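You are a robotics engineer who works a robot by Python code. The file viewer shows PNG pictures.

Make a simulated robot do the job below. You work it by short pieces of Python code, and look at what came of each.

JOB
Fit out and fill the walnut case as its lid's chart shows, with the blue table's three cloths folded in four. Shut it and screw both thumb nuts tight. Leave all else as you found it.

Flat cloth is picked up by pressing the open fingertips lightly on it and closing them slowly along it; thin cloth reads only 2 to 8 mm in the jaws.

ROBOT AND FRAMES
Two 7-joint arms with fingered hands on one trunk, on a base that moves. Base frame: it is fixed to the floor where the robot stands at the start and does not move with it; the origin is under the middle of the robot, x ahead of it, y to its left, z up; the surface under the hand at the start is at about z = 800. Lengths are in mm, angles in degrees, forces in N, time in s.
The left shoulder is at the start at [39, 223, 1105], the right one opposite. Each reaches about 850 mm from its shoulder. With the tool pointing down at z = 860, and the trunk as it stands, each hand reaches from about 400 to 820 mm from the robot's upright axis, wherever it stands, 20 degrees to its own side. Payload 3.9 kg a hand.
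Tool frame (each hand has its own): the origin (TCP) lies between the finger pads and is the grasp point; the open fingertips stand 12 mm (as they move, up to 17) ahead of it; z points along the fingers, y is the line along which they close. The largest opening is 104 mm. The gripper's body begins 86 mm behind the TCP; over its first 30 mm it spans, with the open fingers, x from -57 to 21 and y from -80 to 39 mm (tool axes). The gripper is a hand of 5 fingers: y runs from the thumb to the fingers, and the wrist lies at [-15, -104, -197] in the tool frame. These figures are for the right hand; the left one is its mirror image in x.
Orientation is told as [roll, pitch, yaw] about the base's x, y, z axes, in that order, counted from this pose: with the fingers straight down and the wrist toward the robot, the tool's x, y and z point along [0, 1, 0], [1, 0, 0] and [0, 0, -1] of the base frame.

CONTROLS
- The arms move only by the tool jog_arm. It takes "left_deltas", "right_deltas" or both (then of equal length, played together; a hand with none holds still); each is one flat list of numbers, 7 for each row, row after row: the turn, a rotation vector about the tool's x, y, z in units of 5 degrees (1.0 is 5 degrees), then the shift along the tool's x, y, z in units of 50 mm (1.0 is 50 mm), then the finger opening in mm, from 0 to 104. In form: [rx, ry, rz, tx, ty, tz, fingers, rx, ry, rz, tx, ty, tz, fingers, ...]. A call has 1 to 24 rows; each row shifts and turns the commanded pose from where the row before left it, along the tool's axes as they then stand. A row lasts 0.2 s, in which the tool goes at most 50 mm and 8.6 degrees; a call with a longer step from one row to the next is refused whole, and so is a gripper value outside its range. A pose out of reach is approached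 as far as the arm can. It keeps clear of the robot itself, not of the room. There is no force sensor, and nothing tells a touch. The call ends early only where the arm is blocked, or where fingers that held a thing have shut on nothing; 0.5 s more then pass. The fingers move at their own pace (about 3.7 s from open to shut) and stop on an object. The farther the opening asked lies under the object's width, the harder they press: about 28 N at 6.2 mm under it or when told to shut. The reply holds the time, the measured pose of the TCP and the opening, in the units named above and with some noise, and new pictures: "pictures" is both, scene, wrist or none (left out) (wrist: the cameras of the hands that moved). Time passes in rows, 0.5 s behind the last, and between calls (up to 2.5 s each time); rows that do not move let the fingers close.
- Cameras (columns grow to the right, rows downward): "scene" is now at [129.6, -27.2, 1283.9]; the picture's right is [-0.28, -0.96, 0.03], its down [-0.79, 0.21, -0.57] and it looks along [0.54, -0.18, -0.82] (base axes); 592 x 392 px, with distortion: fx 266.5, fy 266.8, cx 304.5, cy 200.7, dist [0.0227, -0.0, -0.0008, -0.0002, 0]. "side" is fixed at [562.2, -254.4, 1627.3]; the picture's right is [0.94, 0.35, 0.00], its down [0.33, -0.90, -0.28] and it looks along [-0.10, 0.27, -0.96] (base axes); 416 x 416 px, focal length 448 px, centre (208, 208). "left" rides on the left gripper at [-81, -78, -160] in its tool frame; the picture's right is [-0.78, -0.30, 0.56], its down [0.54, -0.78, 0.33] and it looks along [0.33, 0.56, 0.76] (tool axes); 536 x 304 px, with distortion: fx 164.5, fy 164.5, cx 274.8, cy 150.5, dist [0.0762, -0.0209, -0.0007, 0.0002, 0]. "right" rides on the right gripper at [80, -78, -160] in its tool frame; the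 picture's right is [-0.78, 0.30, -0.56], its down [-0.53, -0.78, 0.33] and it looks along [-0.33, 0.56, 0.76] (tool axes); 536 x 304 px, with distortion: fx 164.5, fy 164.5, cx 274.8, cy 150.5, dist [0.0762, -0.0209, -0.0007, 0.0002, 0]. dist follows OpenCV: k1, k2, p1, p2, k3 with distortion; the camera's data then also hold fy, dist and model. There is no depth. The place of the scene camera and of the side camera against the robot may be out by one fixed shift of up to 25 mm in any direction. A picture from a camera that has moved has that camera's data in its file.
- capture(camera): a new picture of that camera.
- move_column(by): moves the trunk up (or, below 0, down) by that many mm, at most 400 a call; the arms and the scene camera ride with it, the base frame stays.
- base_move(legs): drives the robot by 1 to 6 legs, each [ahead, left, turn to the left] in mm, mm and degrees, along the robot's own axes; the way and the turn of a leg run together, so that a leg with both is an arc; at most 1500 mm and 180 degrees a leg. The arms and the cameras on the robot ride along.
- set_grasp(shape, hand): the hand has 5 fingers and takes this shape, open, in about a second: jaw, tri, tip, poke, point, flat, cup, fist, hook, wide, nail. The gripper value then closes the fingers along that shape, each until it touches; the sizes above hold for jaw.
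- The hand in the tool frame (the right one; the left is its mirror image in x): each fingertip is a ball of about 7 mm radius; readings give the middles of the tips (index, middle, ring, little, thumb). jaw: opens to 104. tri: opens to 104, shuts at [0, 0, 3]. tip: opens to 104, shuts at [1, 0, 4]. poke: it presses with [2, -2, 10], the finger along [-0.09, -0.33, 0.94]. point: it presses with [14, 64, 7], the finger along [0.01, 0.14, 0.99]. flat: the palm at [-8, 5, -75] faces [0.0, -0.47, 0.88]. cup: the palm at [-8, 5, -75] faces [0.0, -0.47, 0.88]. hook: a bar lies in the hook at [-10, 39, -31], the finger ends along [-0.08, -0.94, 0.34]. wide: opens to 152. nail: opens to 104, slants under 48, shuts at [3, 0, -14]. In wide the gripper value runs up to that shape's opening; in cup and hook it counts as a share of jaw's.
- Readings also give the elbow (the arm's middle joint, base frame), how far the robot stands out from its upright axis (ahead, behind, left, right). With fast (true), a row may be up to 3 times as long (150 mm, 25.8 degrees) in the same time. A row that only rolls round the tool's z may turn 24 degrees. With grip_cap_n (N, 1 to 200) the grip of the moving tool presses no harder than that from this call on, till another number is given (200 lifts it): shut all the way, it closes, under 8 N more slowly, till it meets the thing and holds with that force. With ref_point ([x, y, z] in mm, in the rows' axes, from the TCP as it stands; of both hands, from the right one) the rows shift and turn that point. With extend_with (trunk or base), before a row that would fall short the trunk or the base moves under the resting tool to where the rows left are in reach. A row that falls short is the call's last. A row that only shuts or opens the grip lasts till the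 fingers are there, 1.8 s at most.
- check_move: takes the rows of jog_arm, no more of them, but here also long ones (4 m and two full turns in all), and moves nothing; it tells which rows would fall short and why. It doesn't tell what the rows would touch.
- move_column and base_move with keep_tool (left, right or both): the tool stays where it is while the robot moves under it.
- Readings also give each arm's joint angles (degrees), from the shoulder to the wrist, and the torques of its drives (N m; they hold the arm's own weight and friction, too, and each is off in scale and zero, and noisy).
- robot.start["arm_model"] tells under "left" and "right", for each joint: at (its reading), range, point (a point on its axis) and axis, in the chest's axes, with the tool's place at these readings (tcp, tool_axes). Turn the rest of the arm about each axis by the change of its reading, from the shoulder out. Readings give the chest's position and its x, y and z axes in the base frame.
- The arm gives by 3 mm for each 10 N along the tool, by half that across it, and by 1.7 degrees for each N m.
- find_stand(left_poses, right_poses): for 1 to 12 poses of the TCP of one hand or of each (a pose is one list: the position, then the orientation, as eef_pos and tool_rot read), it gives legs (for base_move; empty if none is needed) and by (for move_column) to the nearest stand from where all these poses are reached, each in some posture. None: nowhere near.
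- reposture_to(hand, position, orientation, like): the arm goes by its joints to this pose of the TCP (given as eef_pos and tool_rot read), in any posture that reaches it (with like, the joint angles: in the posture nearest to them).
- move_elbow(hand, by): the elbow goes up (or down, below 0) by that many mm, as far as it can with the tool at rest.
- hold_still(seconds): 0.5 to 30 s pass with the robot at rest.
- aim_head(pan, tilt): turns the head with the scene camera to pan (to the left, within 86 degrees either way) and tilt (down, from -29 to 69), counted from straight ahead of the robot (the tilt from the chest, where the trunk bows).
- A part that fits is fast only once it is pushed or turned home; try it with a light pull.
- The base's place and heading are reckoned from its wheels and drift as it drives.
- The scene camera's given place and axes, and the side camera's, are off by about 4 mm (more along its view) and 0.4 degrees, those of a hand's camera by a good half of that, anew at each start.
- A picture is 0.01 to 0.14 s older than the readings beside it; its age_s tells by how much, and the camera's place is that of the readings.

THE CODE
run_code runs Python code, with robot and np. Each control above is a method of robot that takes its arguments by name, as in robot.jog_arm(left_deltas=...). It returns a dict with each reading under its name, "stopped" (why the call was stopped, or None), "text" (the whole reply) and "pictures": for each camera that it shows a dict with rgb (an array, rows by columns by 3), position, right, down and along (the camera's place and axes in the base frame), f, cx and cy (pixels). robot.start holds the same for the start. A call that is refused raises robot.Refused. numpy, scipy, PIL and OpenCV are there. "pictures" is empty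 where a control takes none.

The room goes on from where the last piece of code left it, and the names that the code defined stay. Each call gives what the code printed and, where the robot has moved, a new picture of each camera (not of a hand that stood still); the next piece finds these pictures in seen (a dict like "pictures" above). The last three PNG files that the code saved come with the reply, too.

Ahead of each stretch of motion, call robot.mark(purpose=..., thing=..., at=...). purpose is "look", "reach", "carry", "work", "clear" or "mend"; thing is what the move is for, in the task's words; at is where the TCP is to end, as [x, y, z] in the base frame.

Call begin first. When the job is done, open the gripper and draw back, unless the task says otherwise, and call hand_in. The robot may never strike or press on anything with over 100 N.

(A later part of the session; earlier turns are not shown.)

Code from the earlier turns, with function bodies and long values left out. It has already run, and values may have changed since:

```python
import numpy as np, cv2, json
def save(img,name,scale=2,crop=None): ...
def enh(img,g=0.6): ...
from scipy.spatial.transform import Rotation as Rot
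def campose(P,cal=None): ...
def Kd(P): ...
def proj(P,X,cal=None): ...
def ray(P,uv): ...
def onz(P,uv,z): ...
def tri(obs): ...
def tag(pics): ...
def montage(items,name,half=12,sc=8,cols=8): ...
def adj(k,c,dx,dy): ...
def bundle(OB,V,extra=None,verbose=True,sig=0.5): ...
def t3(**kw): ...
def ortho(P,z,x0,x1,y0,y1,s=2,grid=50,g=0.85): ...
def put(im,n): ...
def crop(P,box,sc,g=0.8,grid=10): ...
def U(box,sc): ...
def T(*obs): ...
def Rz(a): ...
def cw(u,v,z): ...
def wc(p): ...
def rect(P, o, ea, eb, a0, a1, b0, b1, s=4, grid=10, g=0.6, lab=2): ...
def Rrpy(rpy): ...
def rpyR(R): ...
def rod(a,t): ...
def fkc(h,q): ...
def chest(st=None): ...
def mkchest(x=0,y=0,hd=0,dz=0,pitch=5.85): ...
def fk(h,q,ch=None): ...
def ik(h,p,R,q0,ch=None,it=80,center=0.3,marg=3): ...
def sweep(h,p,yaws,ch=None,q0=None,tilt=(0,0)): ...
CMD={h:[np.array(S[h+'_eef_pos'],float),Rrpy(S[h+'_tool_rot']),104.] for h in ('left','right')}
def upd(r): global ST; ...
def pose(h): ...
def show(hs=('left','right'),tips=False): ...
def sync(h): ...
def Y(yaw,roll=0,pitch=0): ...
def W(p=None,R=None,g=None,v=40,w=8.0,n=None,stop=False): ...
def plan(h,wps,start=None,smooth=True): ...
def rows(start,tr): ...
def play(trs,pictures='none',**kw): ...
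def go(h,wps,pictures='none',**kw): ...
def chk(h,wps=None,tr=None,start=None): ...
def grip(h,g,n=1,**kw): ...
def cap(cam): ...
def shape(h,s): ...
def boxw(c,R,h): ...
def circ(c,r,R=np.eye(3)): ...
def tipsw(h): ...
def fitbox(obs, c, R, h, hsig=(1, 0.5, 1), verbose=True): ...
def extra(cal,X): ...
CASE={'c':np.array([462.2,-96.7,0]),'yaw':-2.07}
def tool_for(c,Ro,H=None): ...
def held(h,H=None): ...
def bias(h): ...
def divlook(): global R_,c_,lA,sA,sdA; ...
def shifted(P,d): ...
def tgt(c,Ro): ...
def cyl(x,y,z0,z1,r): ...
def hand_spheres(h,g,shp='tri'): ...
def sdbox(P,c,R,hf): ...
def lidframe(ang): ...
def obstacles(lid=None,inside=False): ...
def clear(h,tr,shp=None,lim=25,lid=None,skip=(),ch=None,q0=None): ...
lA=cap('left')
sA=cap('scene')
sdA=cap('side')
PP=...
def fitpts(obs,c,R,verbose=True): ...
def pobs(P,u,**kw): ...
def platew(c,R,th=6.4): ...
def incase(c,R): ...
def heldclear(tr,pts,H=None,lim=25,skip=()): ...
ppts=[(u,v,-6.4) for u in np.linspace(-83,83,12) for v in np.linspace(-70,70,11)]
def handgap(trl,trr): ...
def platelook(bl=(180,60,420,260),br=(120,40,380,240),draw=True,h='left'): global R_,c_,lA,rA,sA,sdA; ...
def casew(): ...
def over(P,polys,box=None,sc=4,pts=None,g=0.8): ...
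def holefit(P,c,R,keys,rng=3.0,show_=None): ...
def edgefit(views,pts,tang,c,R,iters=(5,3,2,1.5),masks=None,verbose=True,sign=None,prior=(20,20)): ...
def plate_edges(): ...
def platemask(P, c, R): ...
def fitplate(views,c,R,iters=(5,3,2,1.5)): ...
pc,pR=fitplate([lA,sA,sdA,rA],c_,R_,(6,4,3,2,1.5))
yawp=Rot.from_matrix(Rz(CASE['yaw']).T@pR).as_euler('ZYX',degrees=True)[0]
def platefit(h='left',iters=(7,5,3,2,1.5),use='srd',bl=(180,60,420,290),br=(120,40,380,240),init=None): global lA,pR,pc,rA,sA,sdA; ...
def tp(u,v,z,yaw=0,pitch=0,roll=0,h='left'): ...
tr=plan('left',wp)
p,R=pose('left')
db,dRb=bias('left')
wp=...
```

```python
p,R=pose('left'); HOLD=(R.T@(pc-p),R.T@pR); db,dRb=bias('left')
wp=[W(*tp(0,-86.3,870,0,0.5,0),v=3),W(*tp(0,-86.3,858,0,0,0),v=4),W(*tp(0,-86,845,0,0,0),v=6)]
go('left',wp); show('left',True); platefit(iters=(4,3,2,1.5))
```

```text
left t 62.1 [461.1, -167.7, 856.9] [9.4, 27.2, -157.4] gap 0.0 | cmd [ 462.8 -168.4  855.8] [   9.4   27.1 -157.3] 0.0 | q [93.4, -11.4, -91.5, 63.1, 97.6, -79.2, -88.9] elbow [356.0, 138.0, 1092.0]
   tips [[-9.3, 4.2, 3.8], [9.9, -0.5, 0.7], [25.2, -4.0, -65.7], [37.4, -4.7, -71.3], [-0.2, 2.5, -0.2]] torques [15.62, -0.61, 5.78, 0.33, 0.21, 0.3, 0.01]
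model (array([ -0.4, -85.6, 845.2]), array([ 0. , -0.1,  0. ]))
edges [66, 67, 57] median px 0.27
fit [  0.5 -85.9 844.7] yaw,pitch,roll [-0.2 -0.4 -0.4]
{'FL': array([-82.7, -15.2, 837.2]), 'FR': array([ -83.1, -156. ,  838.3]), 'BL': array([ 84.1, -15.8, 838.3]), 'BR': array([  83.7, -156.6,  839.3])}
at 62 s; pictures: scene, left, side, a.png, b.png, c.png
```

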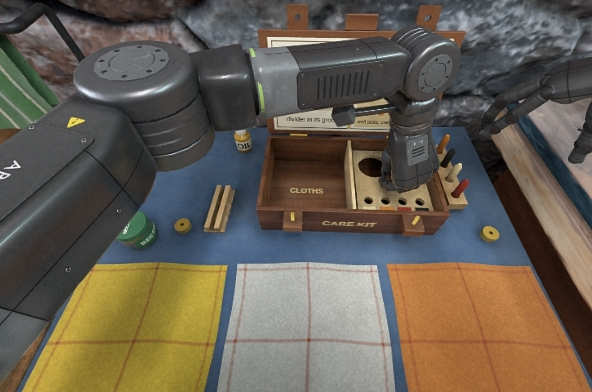

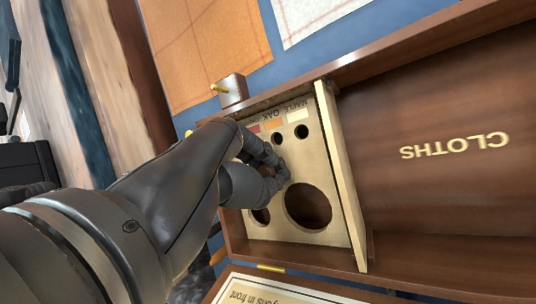

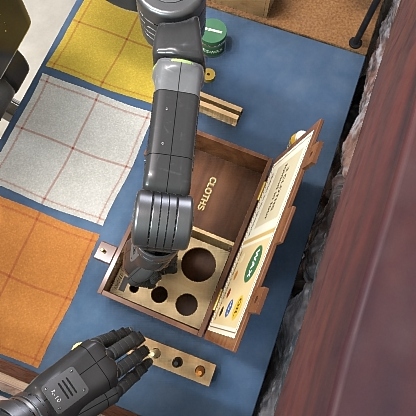

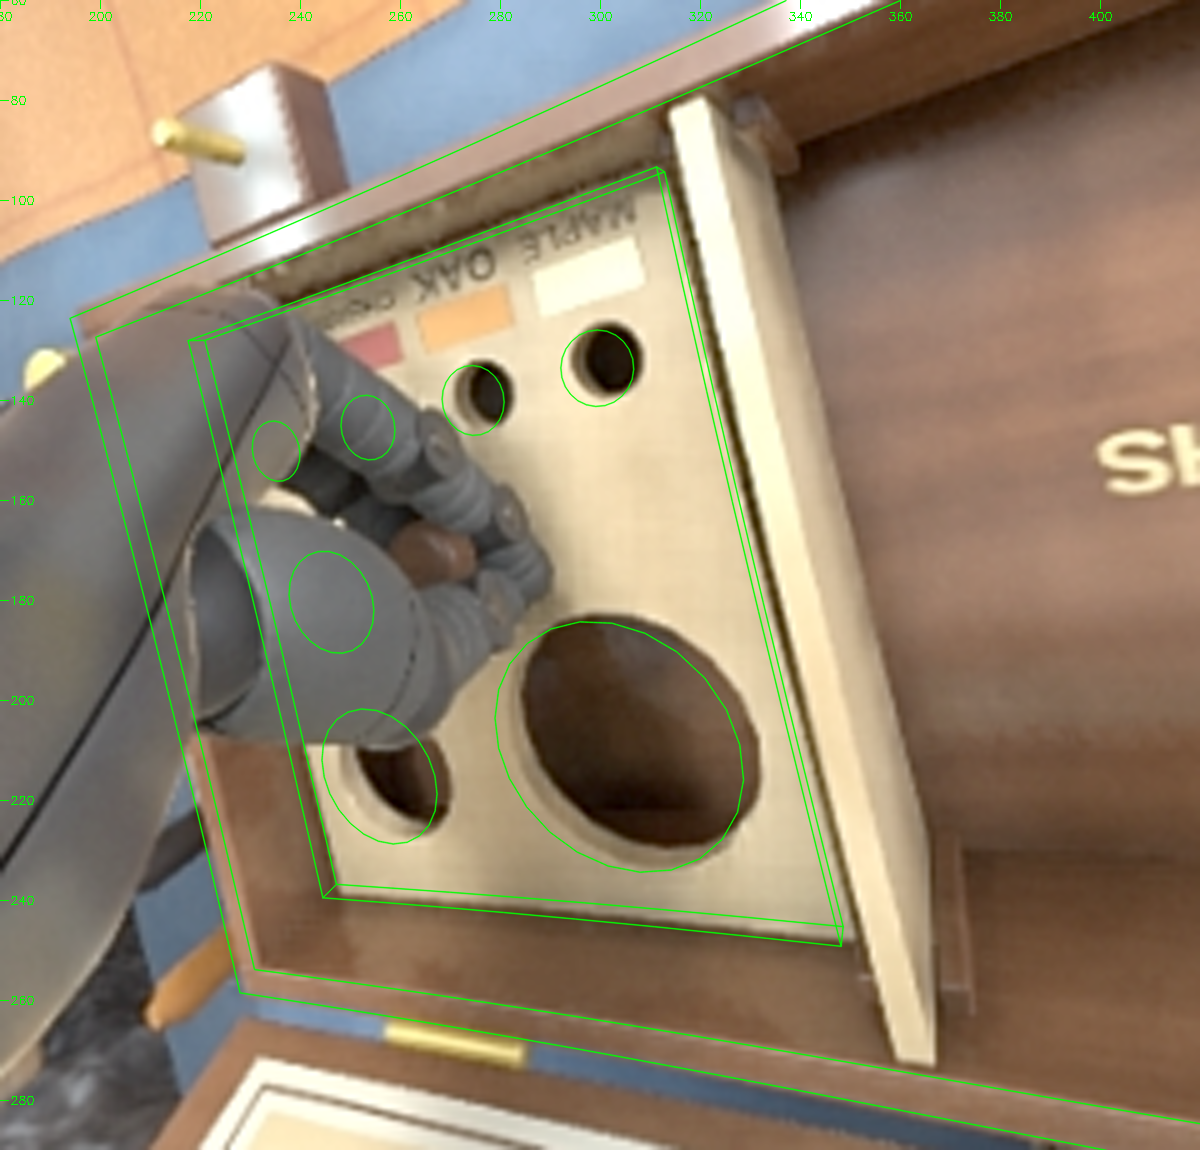

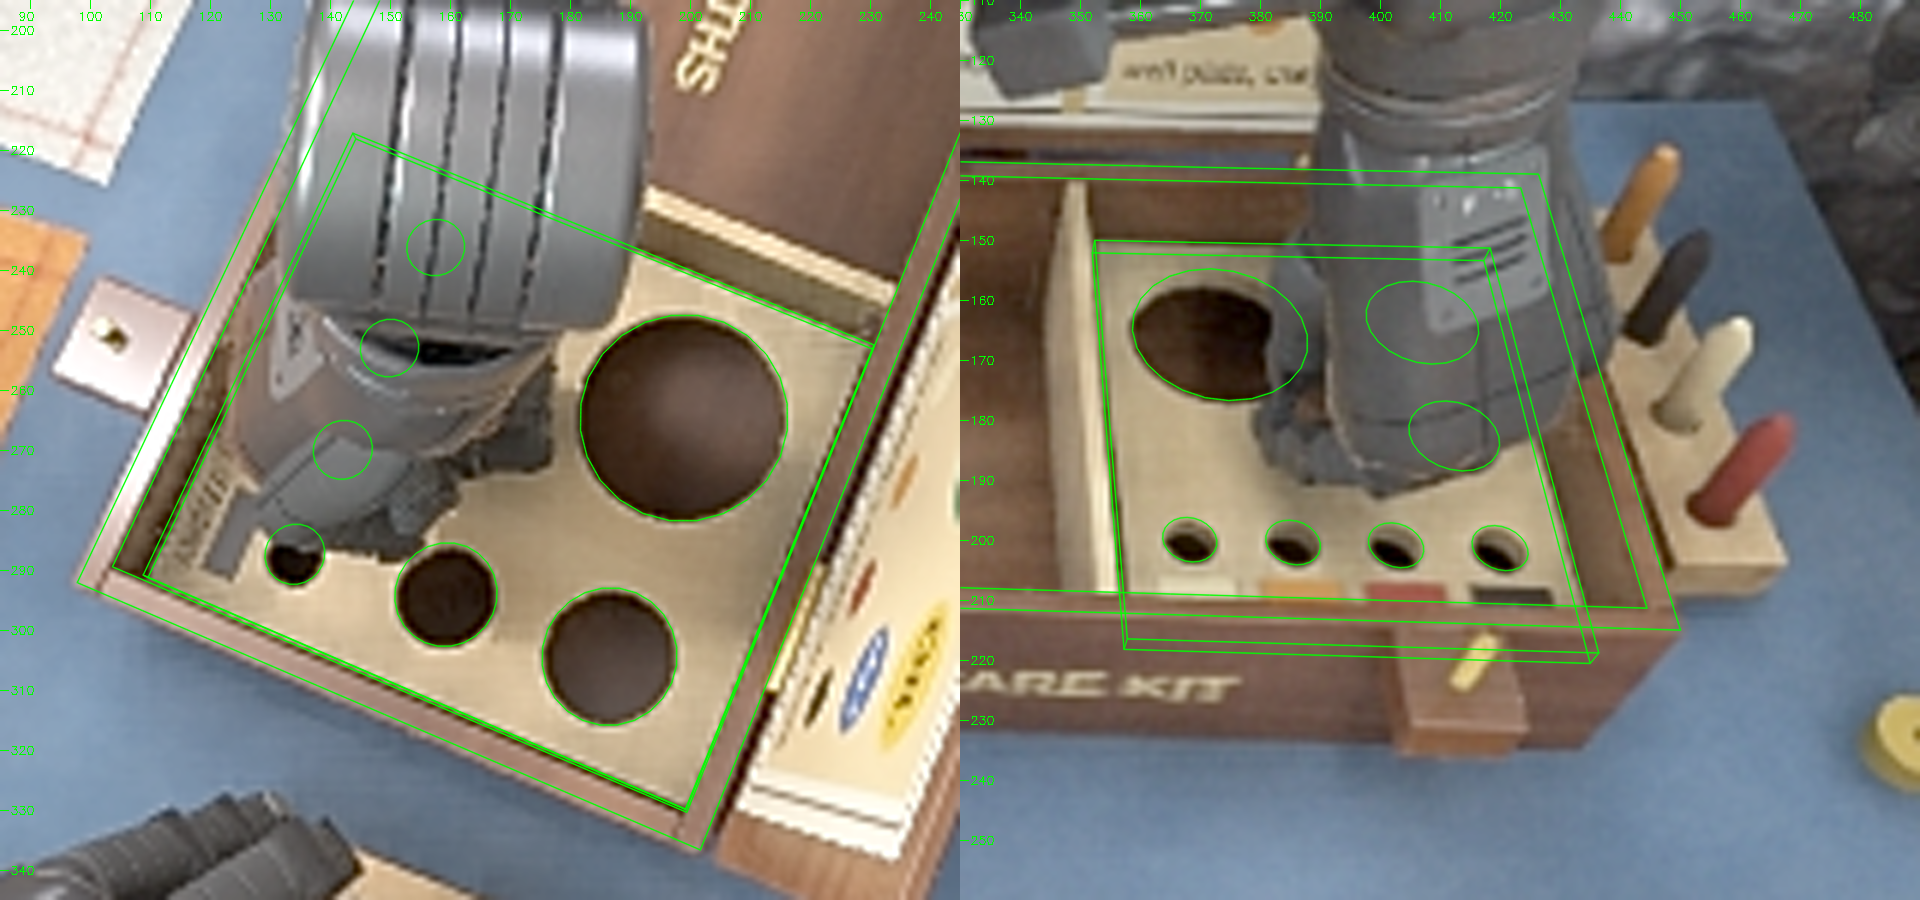

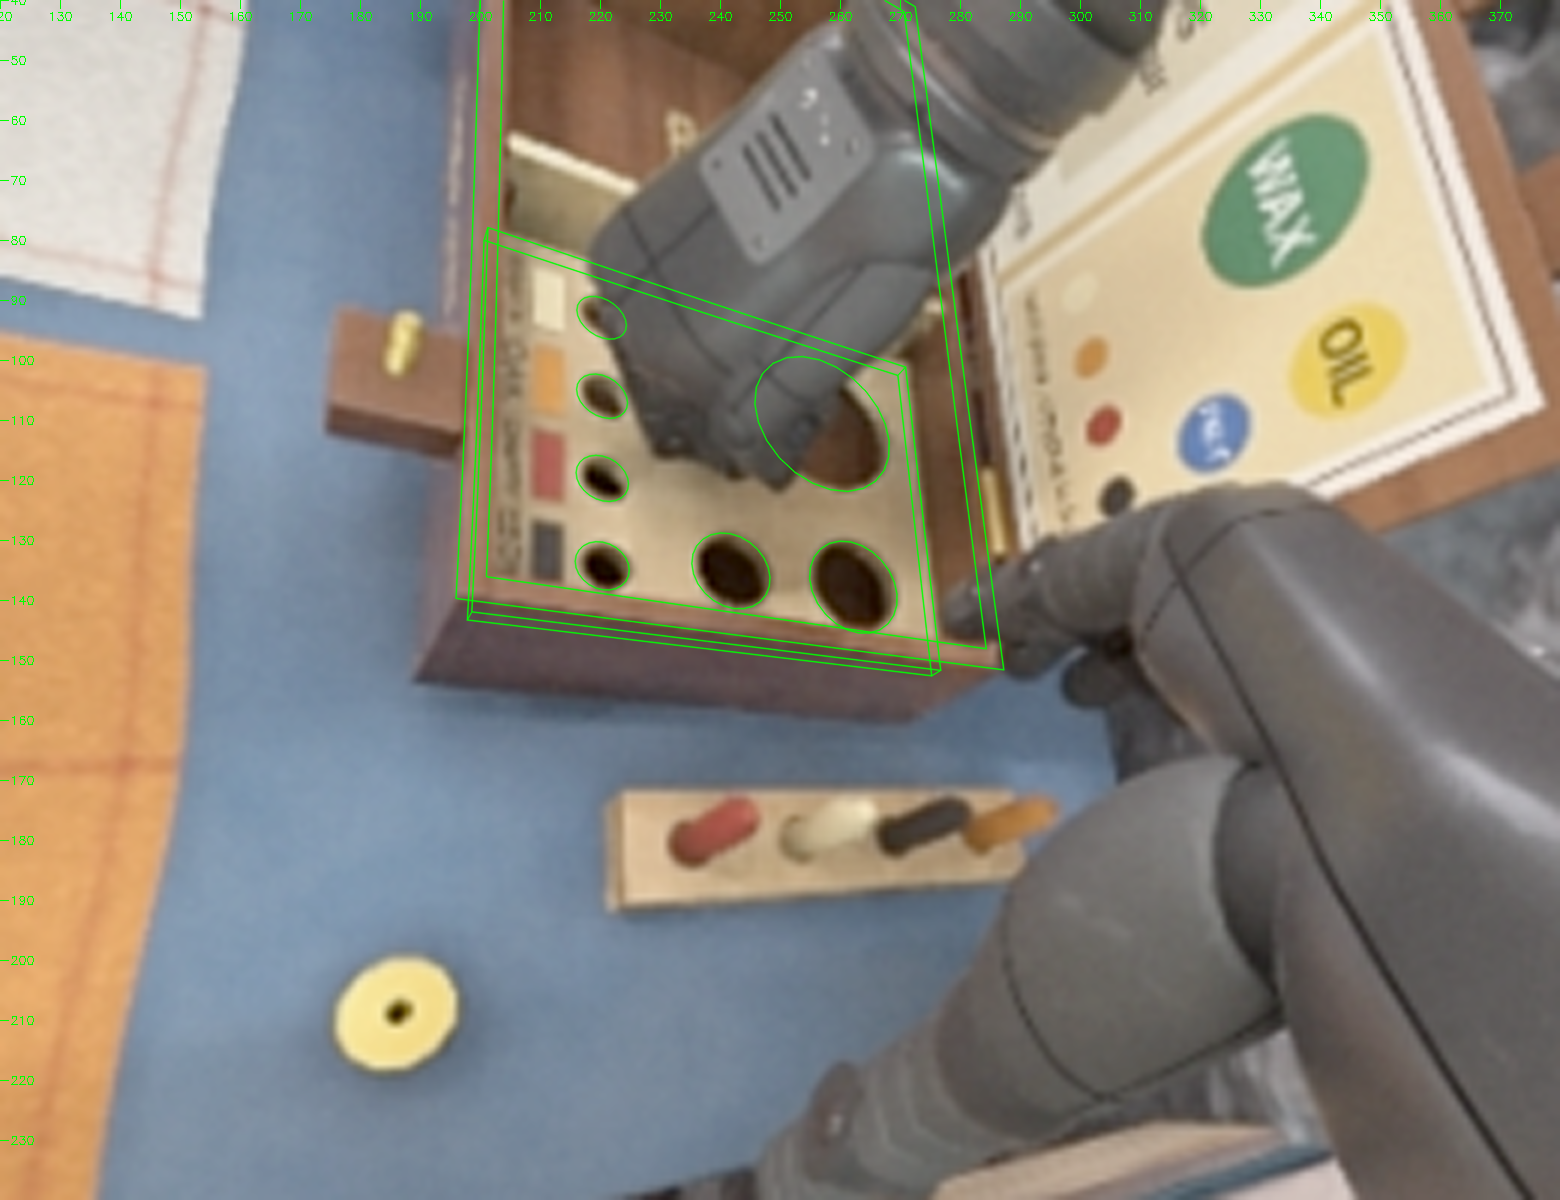

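```python
p,R=pose('left'); HOLD=(R.T@(pc-p),R.T@pR); db,dRb=bias('left')
wp=[W(*tp(0.2,-85.6,833,0,0,0),v=6),W(*tp(0.2,-85.6,826.5,0,0,0),v=3)]
go('left',wp); show('left',True); platefit(iters=(4,3,2,1.5))
```

```text
left t 63.4 [460.7, -168.1, 844.1] [9.1, 26.8, -157.1] gap 0.0 | cmd [ 462.5 -168.2  837.7] [   8.8   27.  -157.4] 0.0 | q [92.9, -12.0, -93.4, 61.6, 98.6, -77.7, -89.6] elbow [355.0, 135.0, 1089.0]
   tips [[-8.3, 2.6, 2.8], [9.9, -0.5, 0.7], [25.2, -4.0, -65.7], [37.4, -4.7, -71.3], [-0.2, 2.5, -0.2]] torques [10.88, -0.57, 2.82, 0.29, 0.09, 0.11, 0.16]
model (array([  0.1, -86.3, 831.8]), array([-0.4,  0.1,  0.2]))
edges [58, 56, 39] median px 0.32
fit [  0.7 -86.4 832.1] yaw,pitch,roll [ 0.1  0.  -1.1]
{'FL': array([-82.9, -16.3, 824.4]), 'FR': array([ -82.6, -157.1,  827.1]), 'BL': array([ 83.9, -16. , 824.3]), 'BR': array([  84.2, -156.8,  827.1])}
at 63 s; pictures: scene, left, side, a.png, b.png, c.png
```

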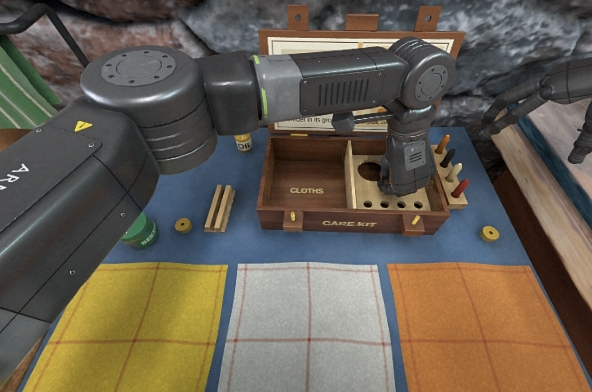

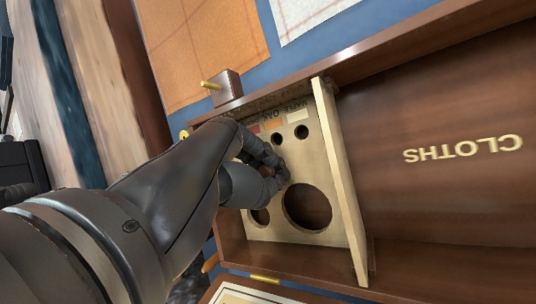

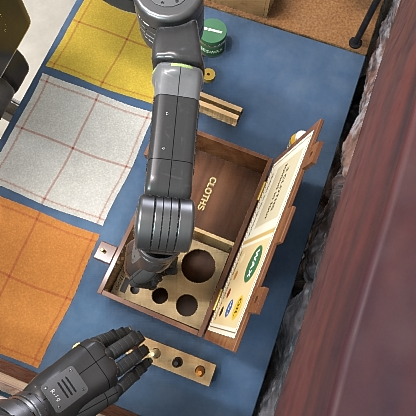

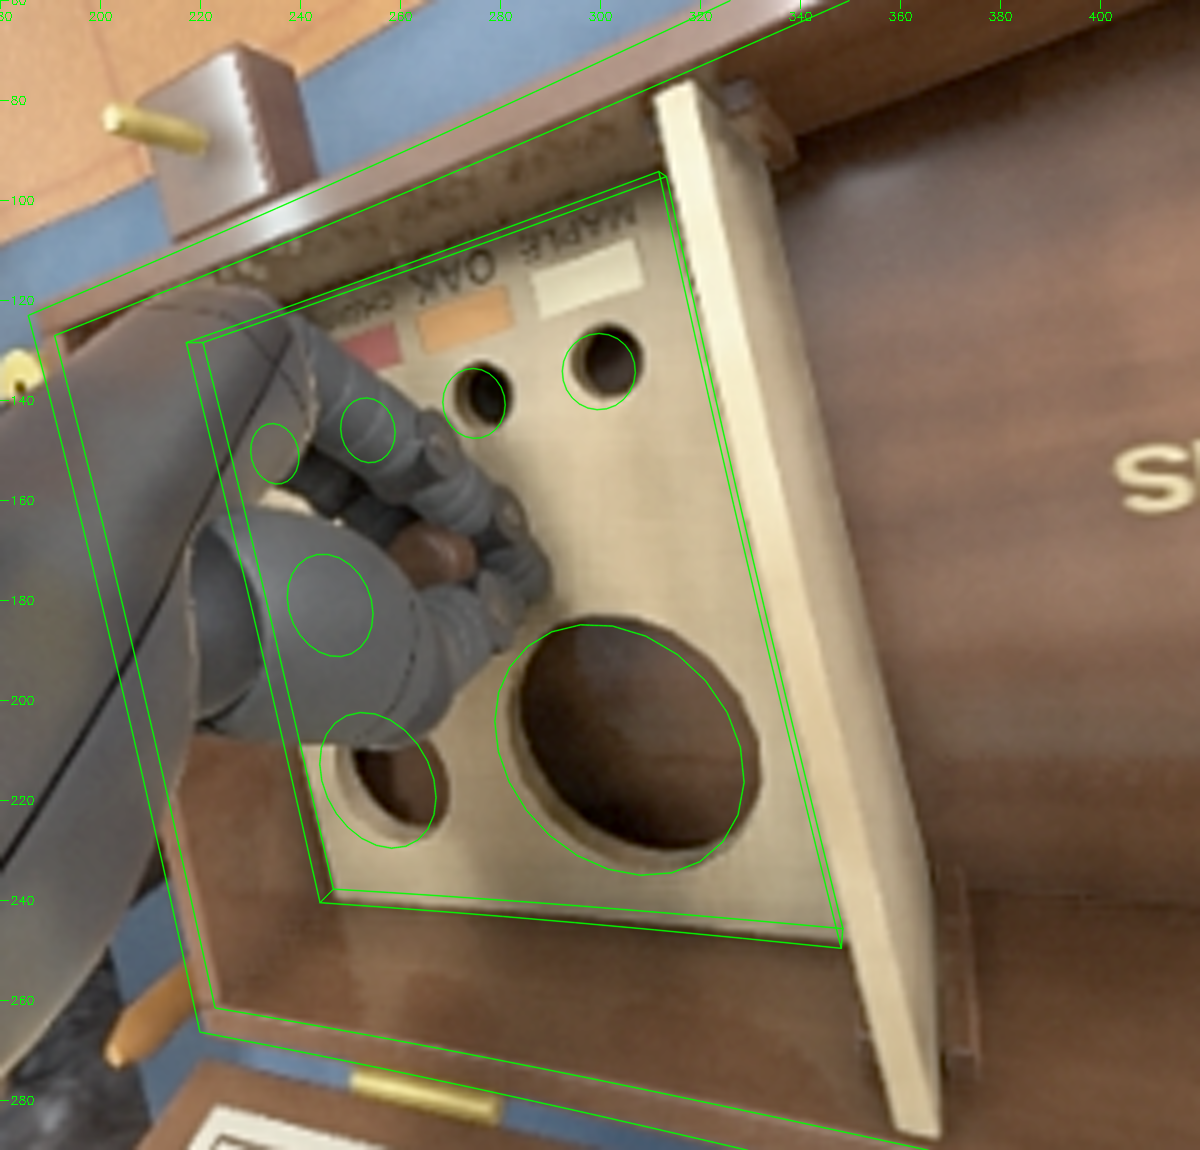

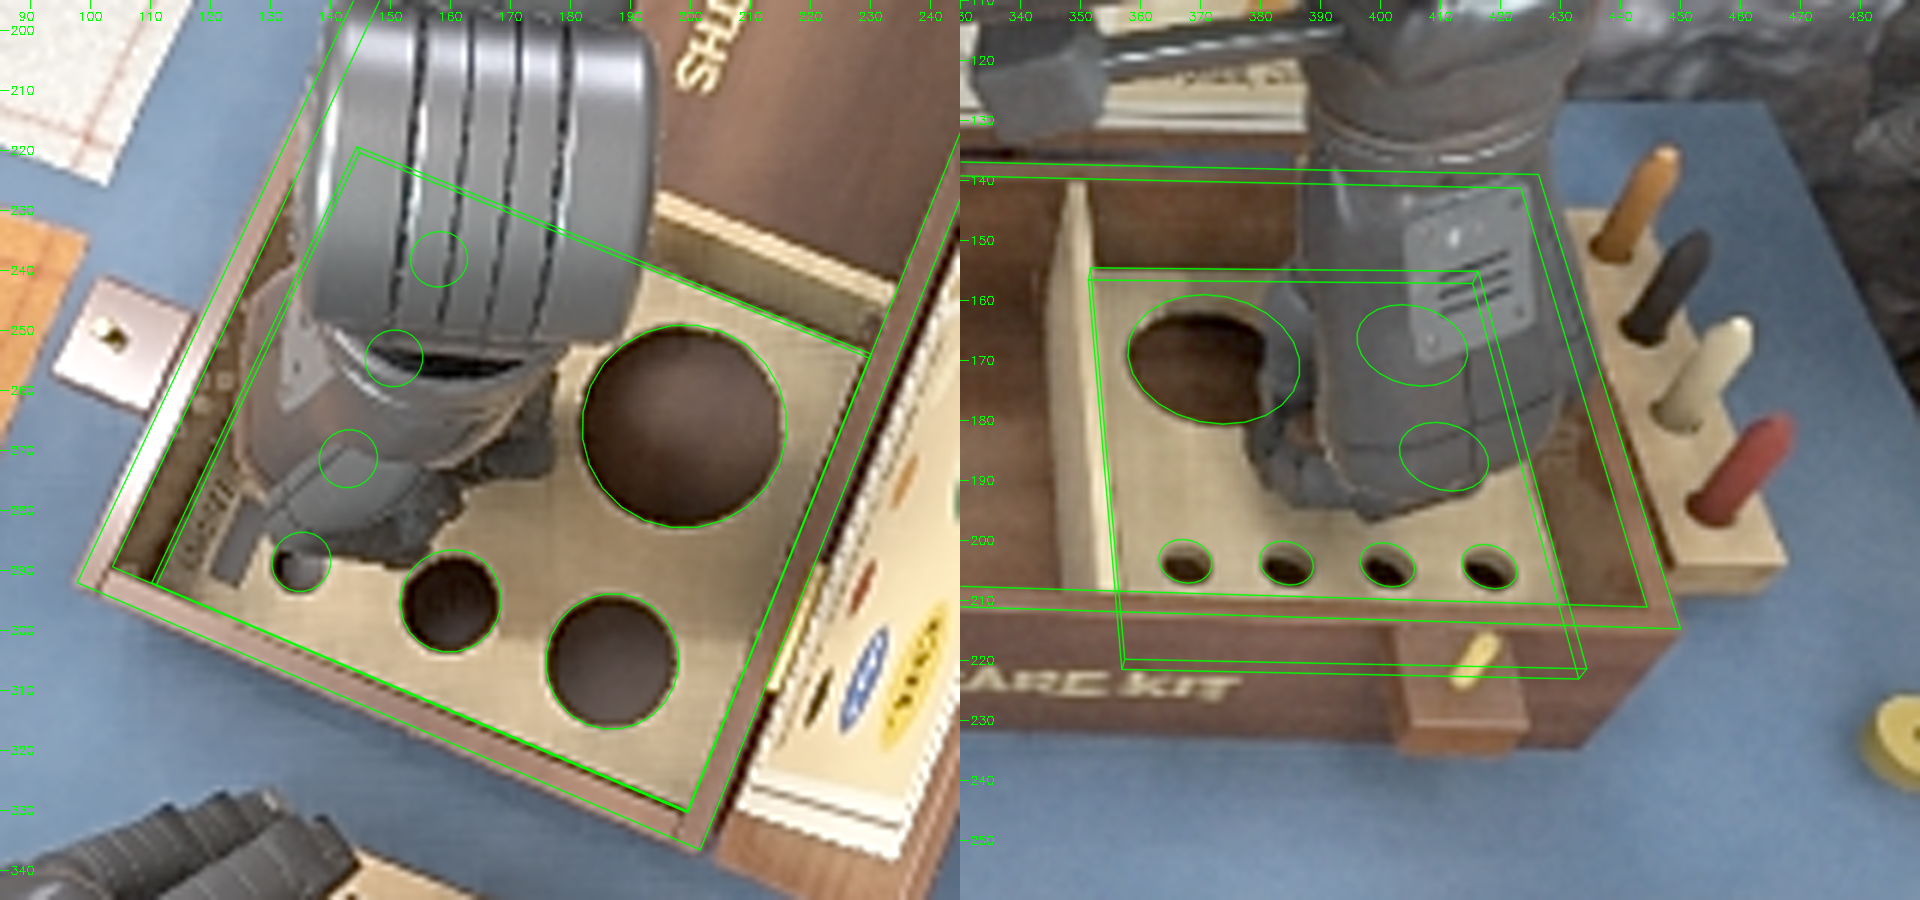

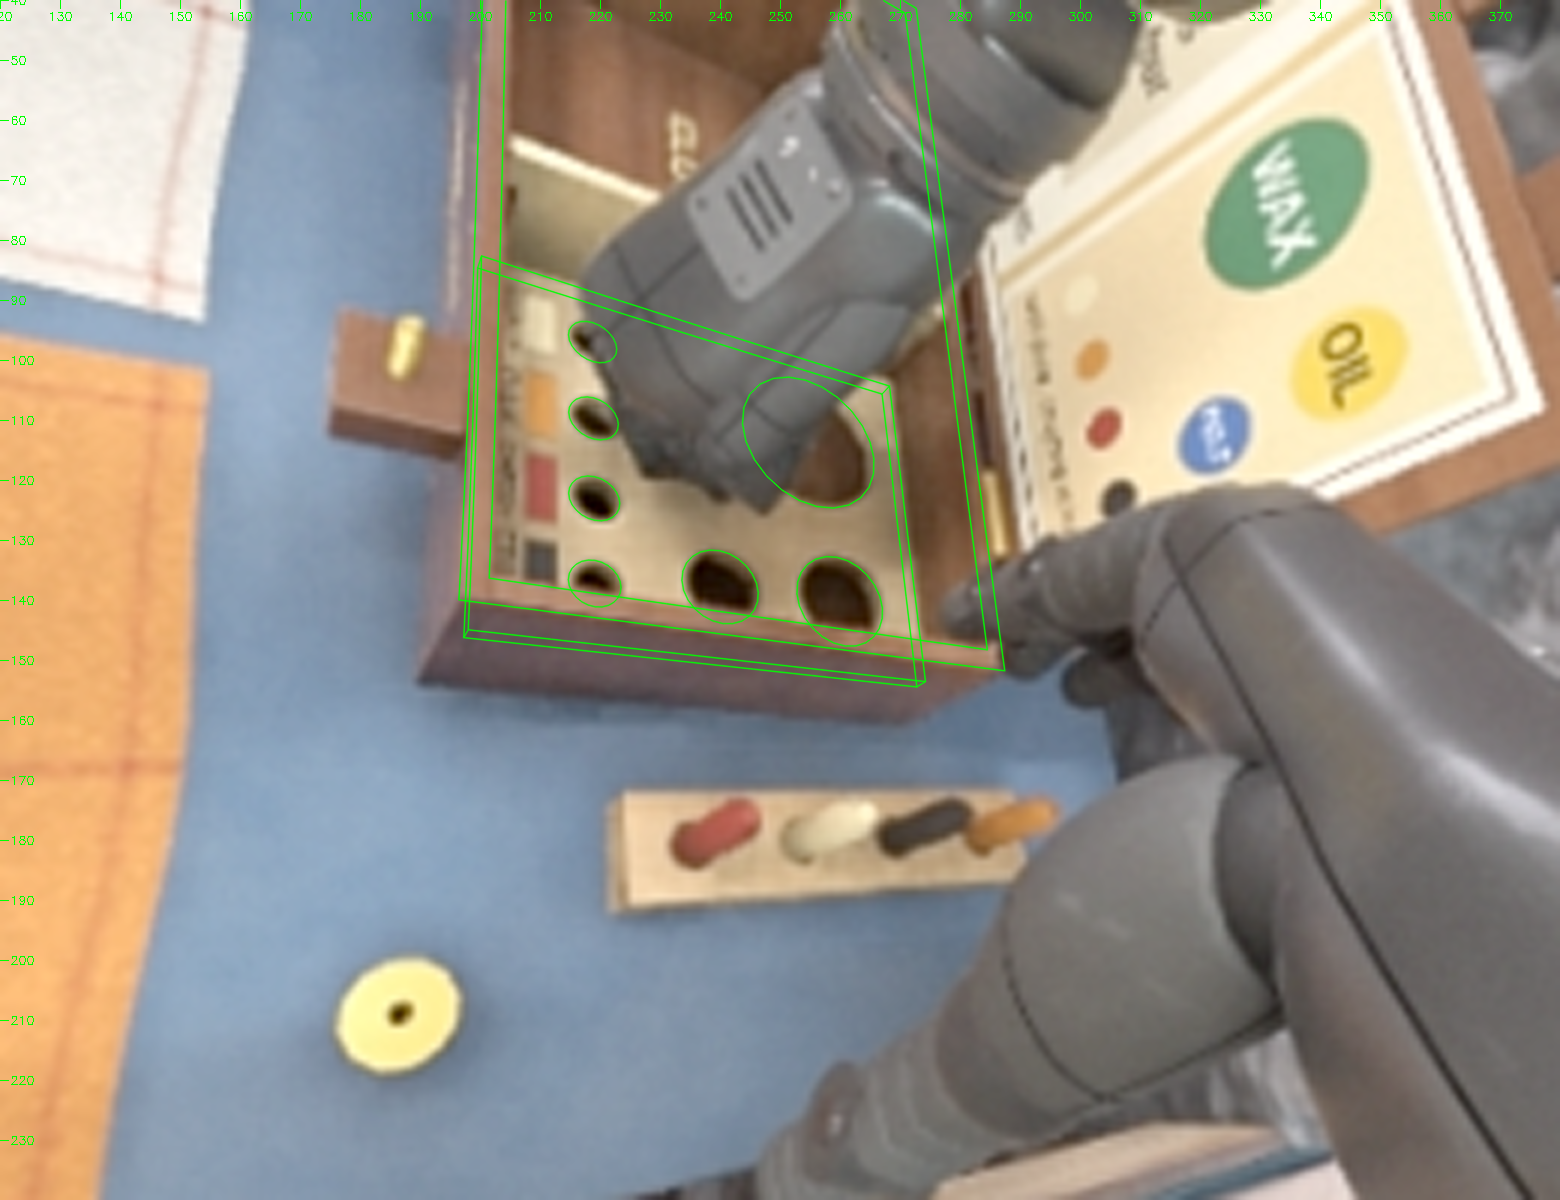

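```python
robot.mark(purpose="clear",thing="well plate",at=[458,-170,900])
p,R=pose('left'); p=p-db; R=CMD['left'][1]
Ra=Rrpy([8,22,-157.4]); Rb=Rrpy([5,14,-155])
wp=[W(p+[0,0,-0.5],R,4,n=1),W(p+[-1,-0.5,4],Ra,24,n=4),W(p+[-5,-2,6],Rb,50,n=5)]
tr=plan('left',wp); clear('left',tr)
for pp,RR,g in tr[::2]:
    print(round(g),'finger tip',wc(pp+RR@np.array([0,g/2+8,3])),'thumb',wc(pp+RR@np.array([0,-g/2-8,3])))
print('knob',wc(pc+pR@np.array(PP['knob']+(20,))), [wc(t) for t in tipsw('left')])
```

```text
ik err 0.0 margin 7 end q [ 91. -16. -91.  46. 110. -84. -97.] {'table': (23.5, 'finger', 0), 'front': (12.7, 'finger', 11), 'rwall': (21.7, 'curled', 1), 'studR': (19.7, 'finger', 11)}
1 finger tip [ -2.7 -74.7 832.7] thumb [ 11.3 -68.2 840.6]
10 finger tip [ -6.7 -76.9 835.5] thumb [ 14.4 -67.2 846.6]
19 finger tip [-11.4 -79.1 836.2] thumb [ 18.  -65.6 850.1]
29 finger tip [-16.9 -81.7 836.7] thumb [ 21.2 -63.8 852.4]
39 finger tip [-23.1 -84.9 837. ] thumb [ 24.  -61.9 853.5]
48 finger tip [-28.8 -88.1 837.9] thumb [ 26.6 -59.9 854. ]
knob [-13.3 -78.6 852. ] [array([ -2.6, -64.6, 839.3]), array([  5.3, -80.3, 845.1]), array([-17.7, -96.1, 907.4]), array([ -15.5, -107.4,  914.3]), array([ -1.1, -72.2, 843.1])]
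at 63 s; pictures: none, as the robot has not moved
```

```python
Ra=Rrpy([8,22,-157]); Rb=Rrpy([6,16,-153])
wp=[W(p+[0,0,0.5],R,4,n=1),W(p+[-1,-0.5,6.5],Ra,24,n=4),W(p+[-5,-2,10],Rb,50,n=5)]
go('left',wp); show('left',True)
platefit(iters=(4,3,2,1.5),init=(pc,pR))
print([wc(t) for t in tipsw('left')])
```

```text
left t 66.3 [458.3, -167.8, 853.8] [6.1, 17.2, -153.3] gap 52.0 | cmd [ 457.4 -170.8  853. ] [   6.   16. -153.] 50.0 | q [91.2, -13.4, -88.7, 53.2, 104.7, -83.1, -91.0] elbow [352.0, 128.0, 1081.0]
   tips [[-9.7, 31.9, 3.1], [9.4, 36.1, 4.3], [25.3, -7.9, -54.2], [35.7, -8.3, -62.1], [-0.3, -32.9, 2.6]] torques [14.85, -4.4, 6.42, 2.27, 2.07, 0.75, 0.26]
model (array([  0.7, -86.4, 832.1]), array([-1.1,  0. ,  0.1]))
edges [22, 29, 29] median px 0.53
fit [  5.  -84.4 829.7] yaw,pitch,roll [-0.7 -5.3 -6.6]
{'FL': array([-75.9, -14.2, 807.7]), 'FR': array([ -79. , -154. ,  823.8]), 'BL': array([ 90.2, -16.2, 823. ]), 'BR': array([  87. , -156. ,  839.1])}
[array([-31.5, -77.1, 840.4]), array([-26. , -95.9, 840. ]), array([ -0. , -92.6, 910.2]), array([   2.5, -102. ,  918.9]), array([ 26.9, -55.7, 861. ])]
at 66 s; pictures: scene, left, side, a.png, b.png, c.png
```

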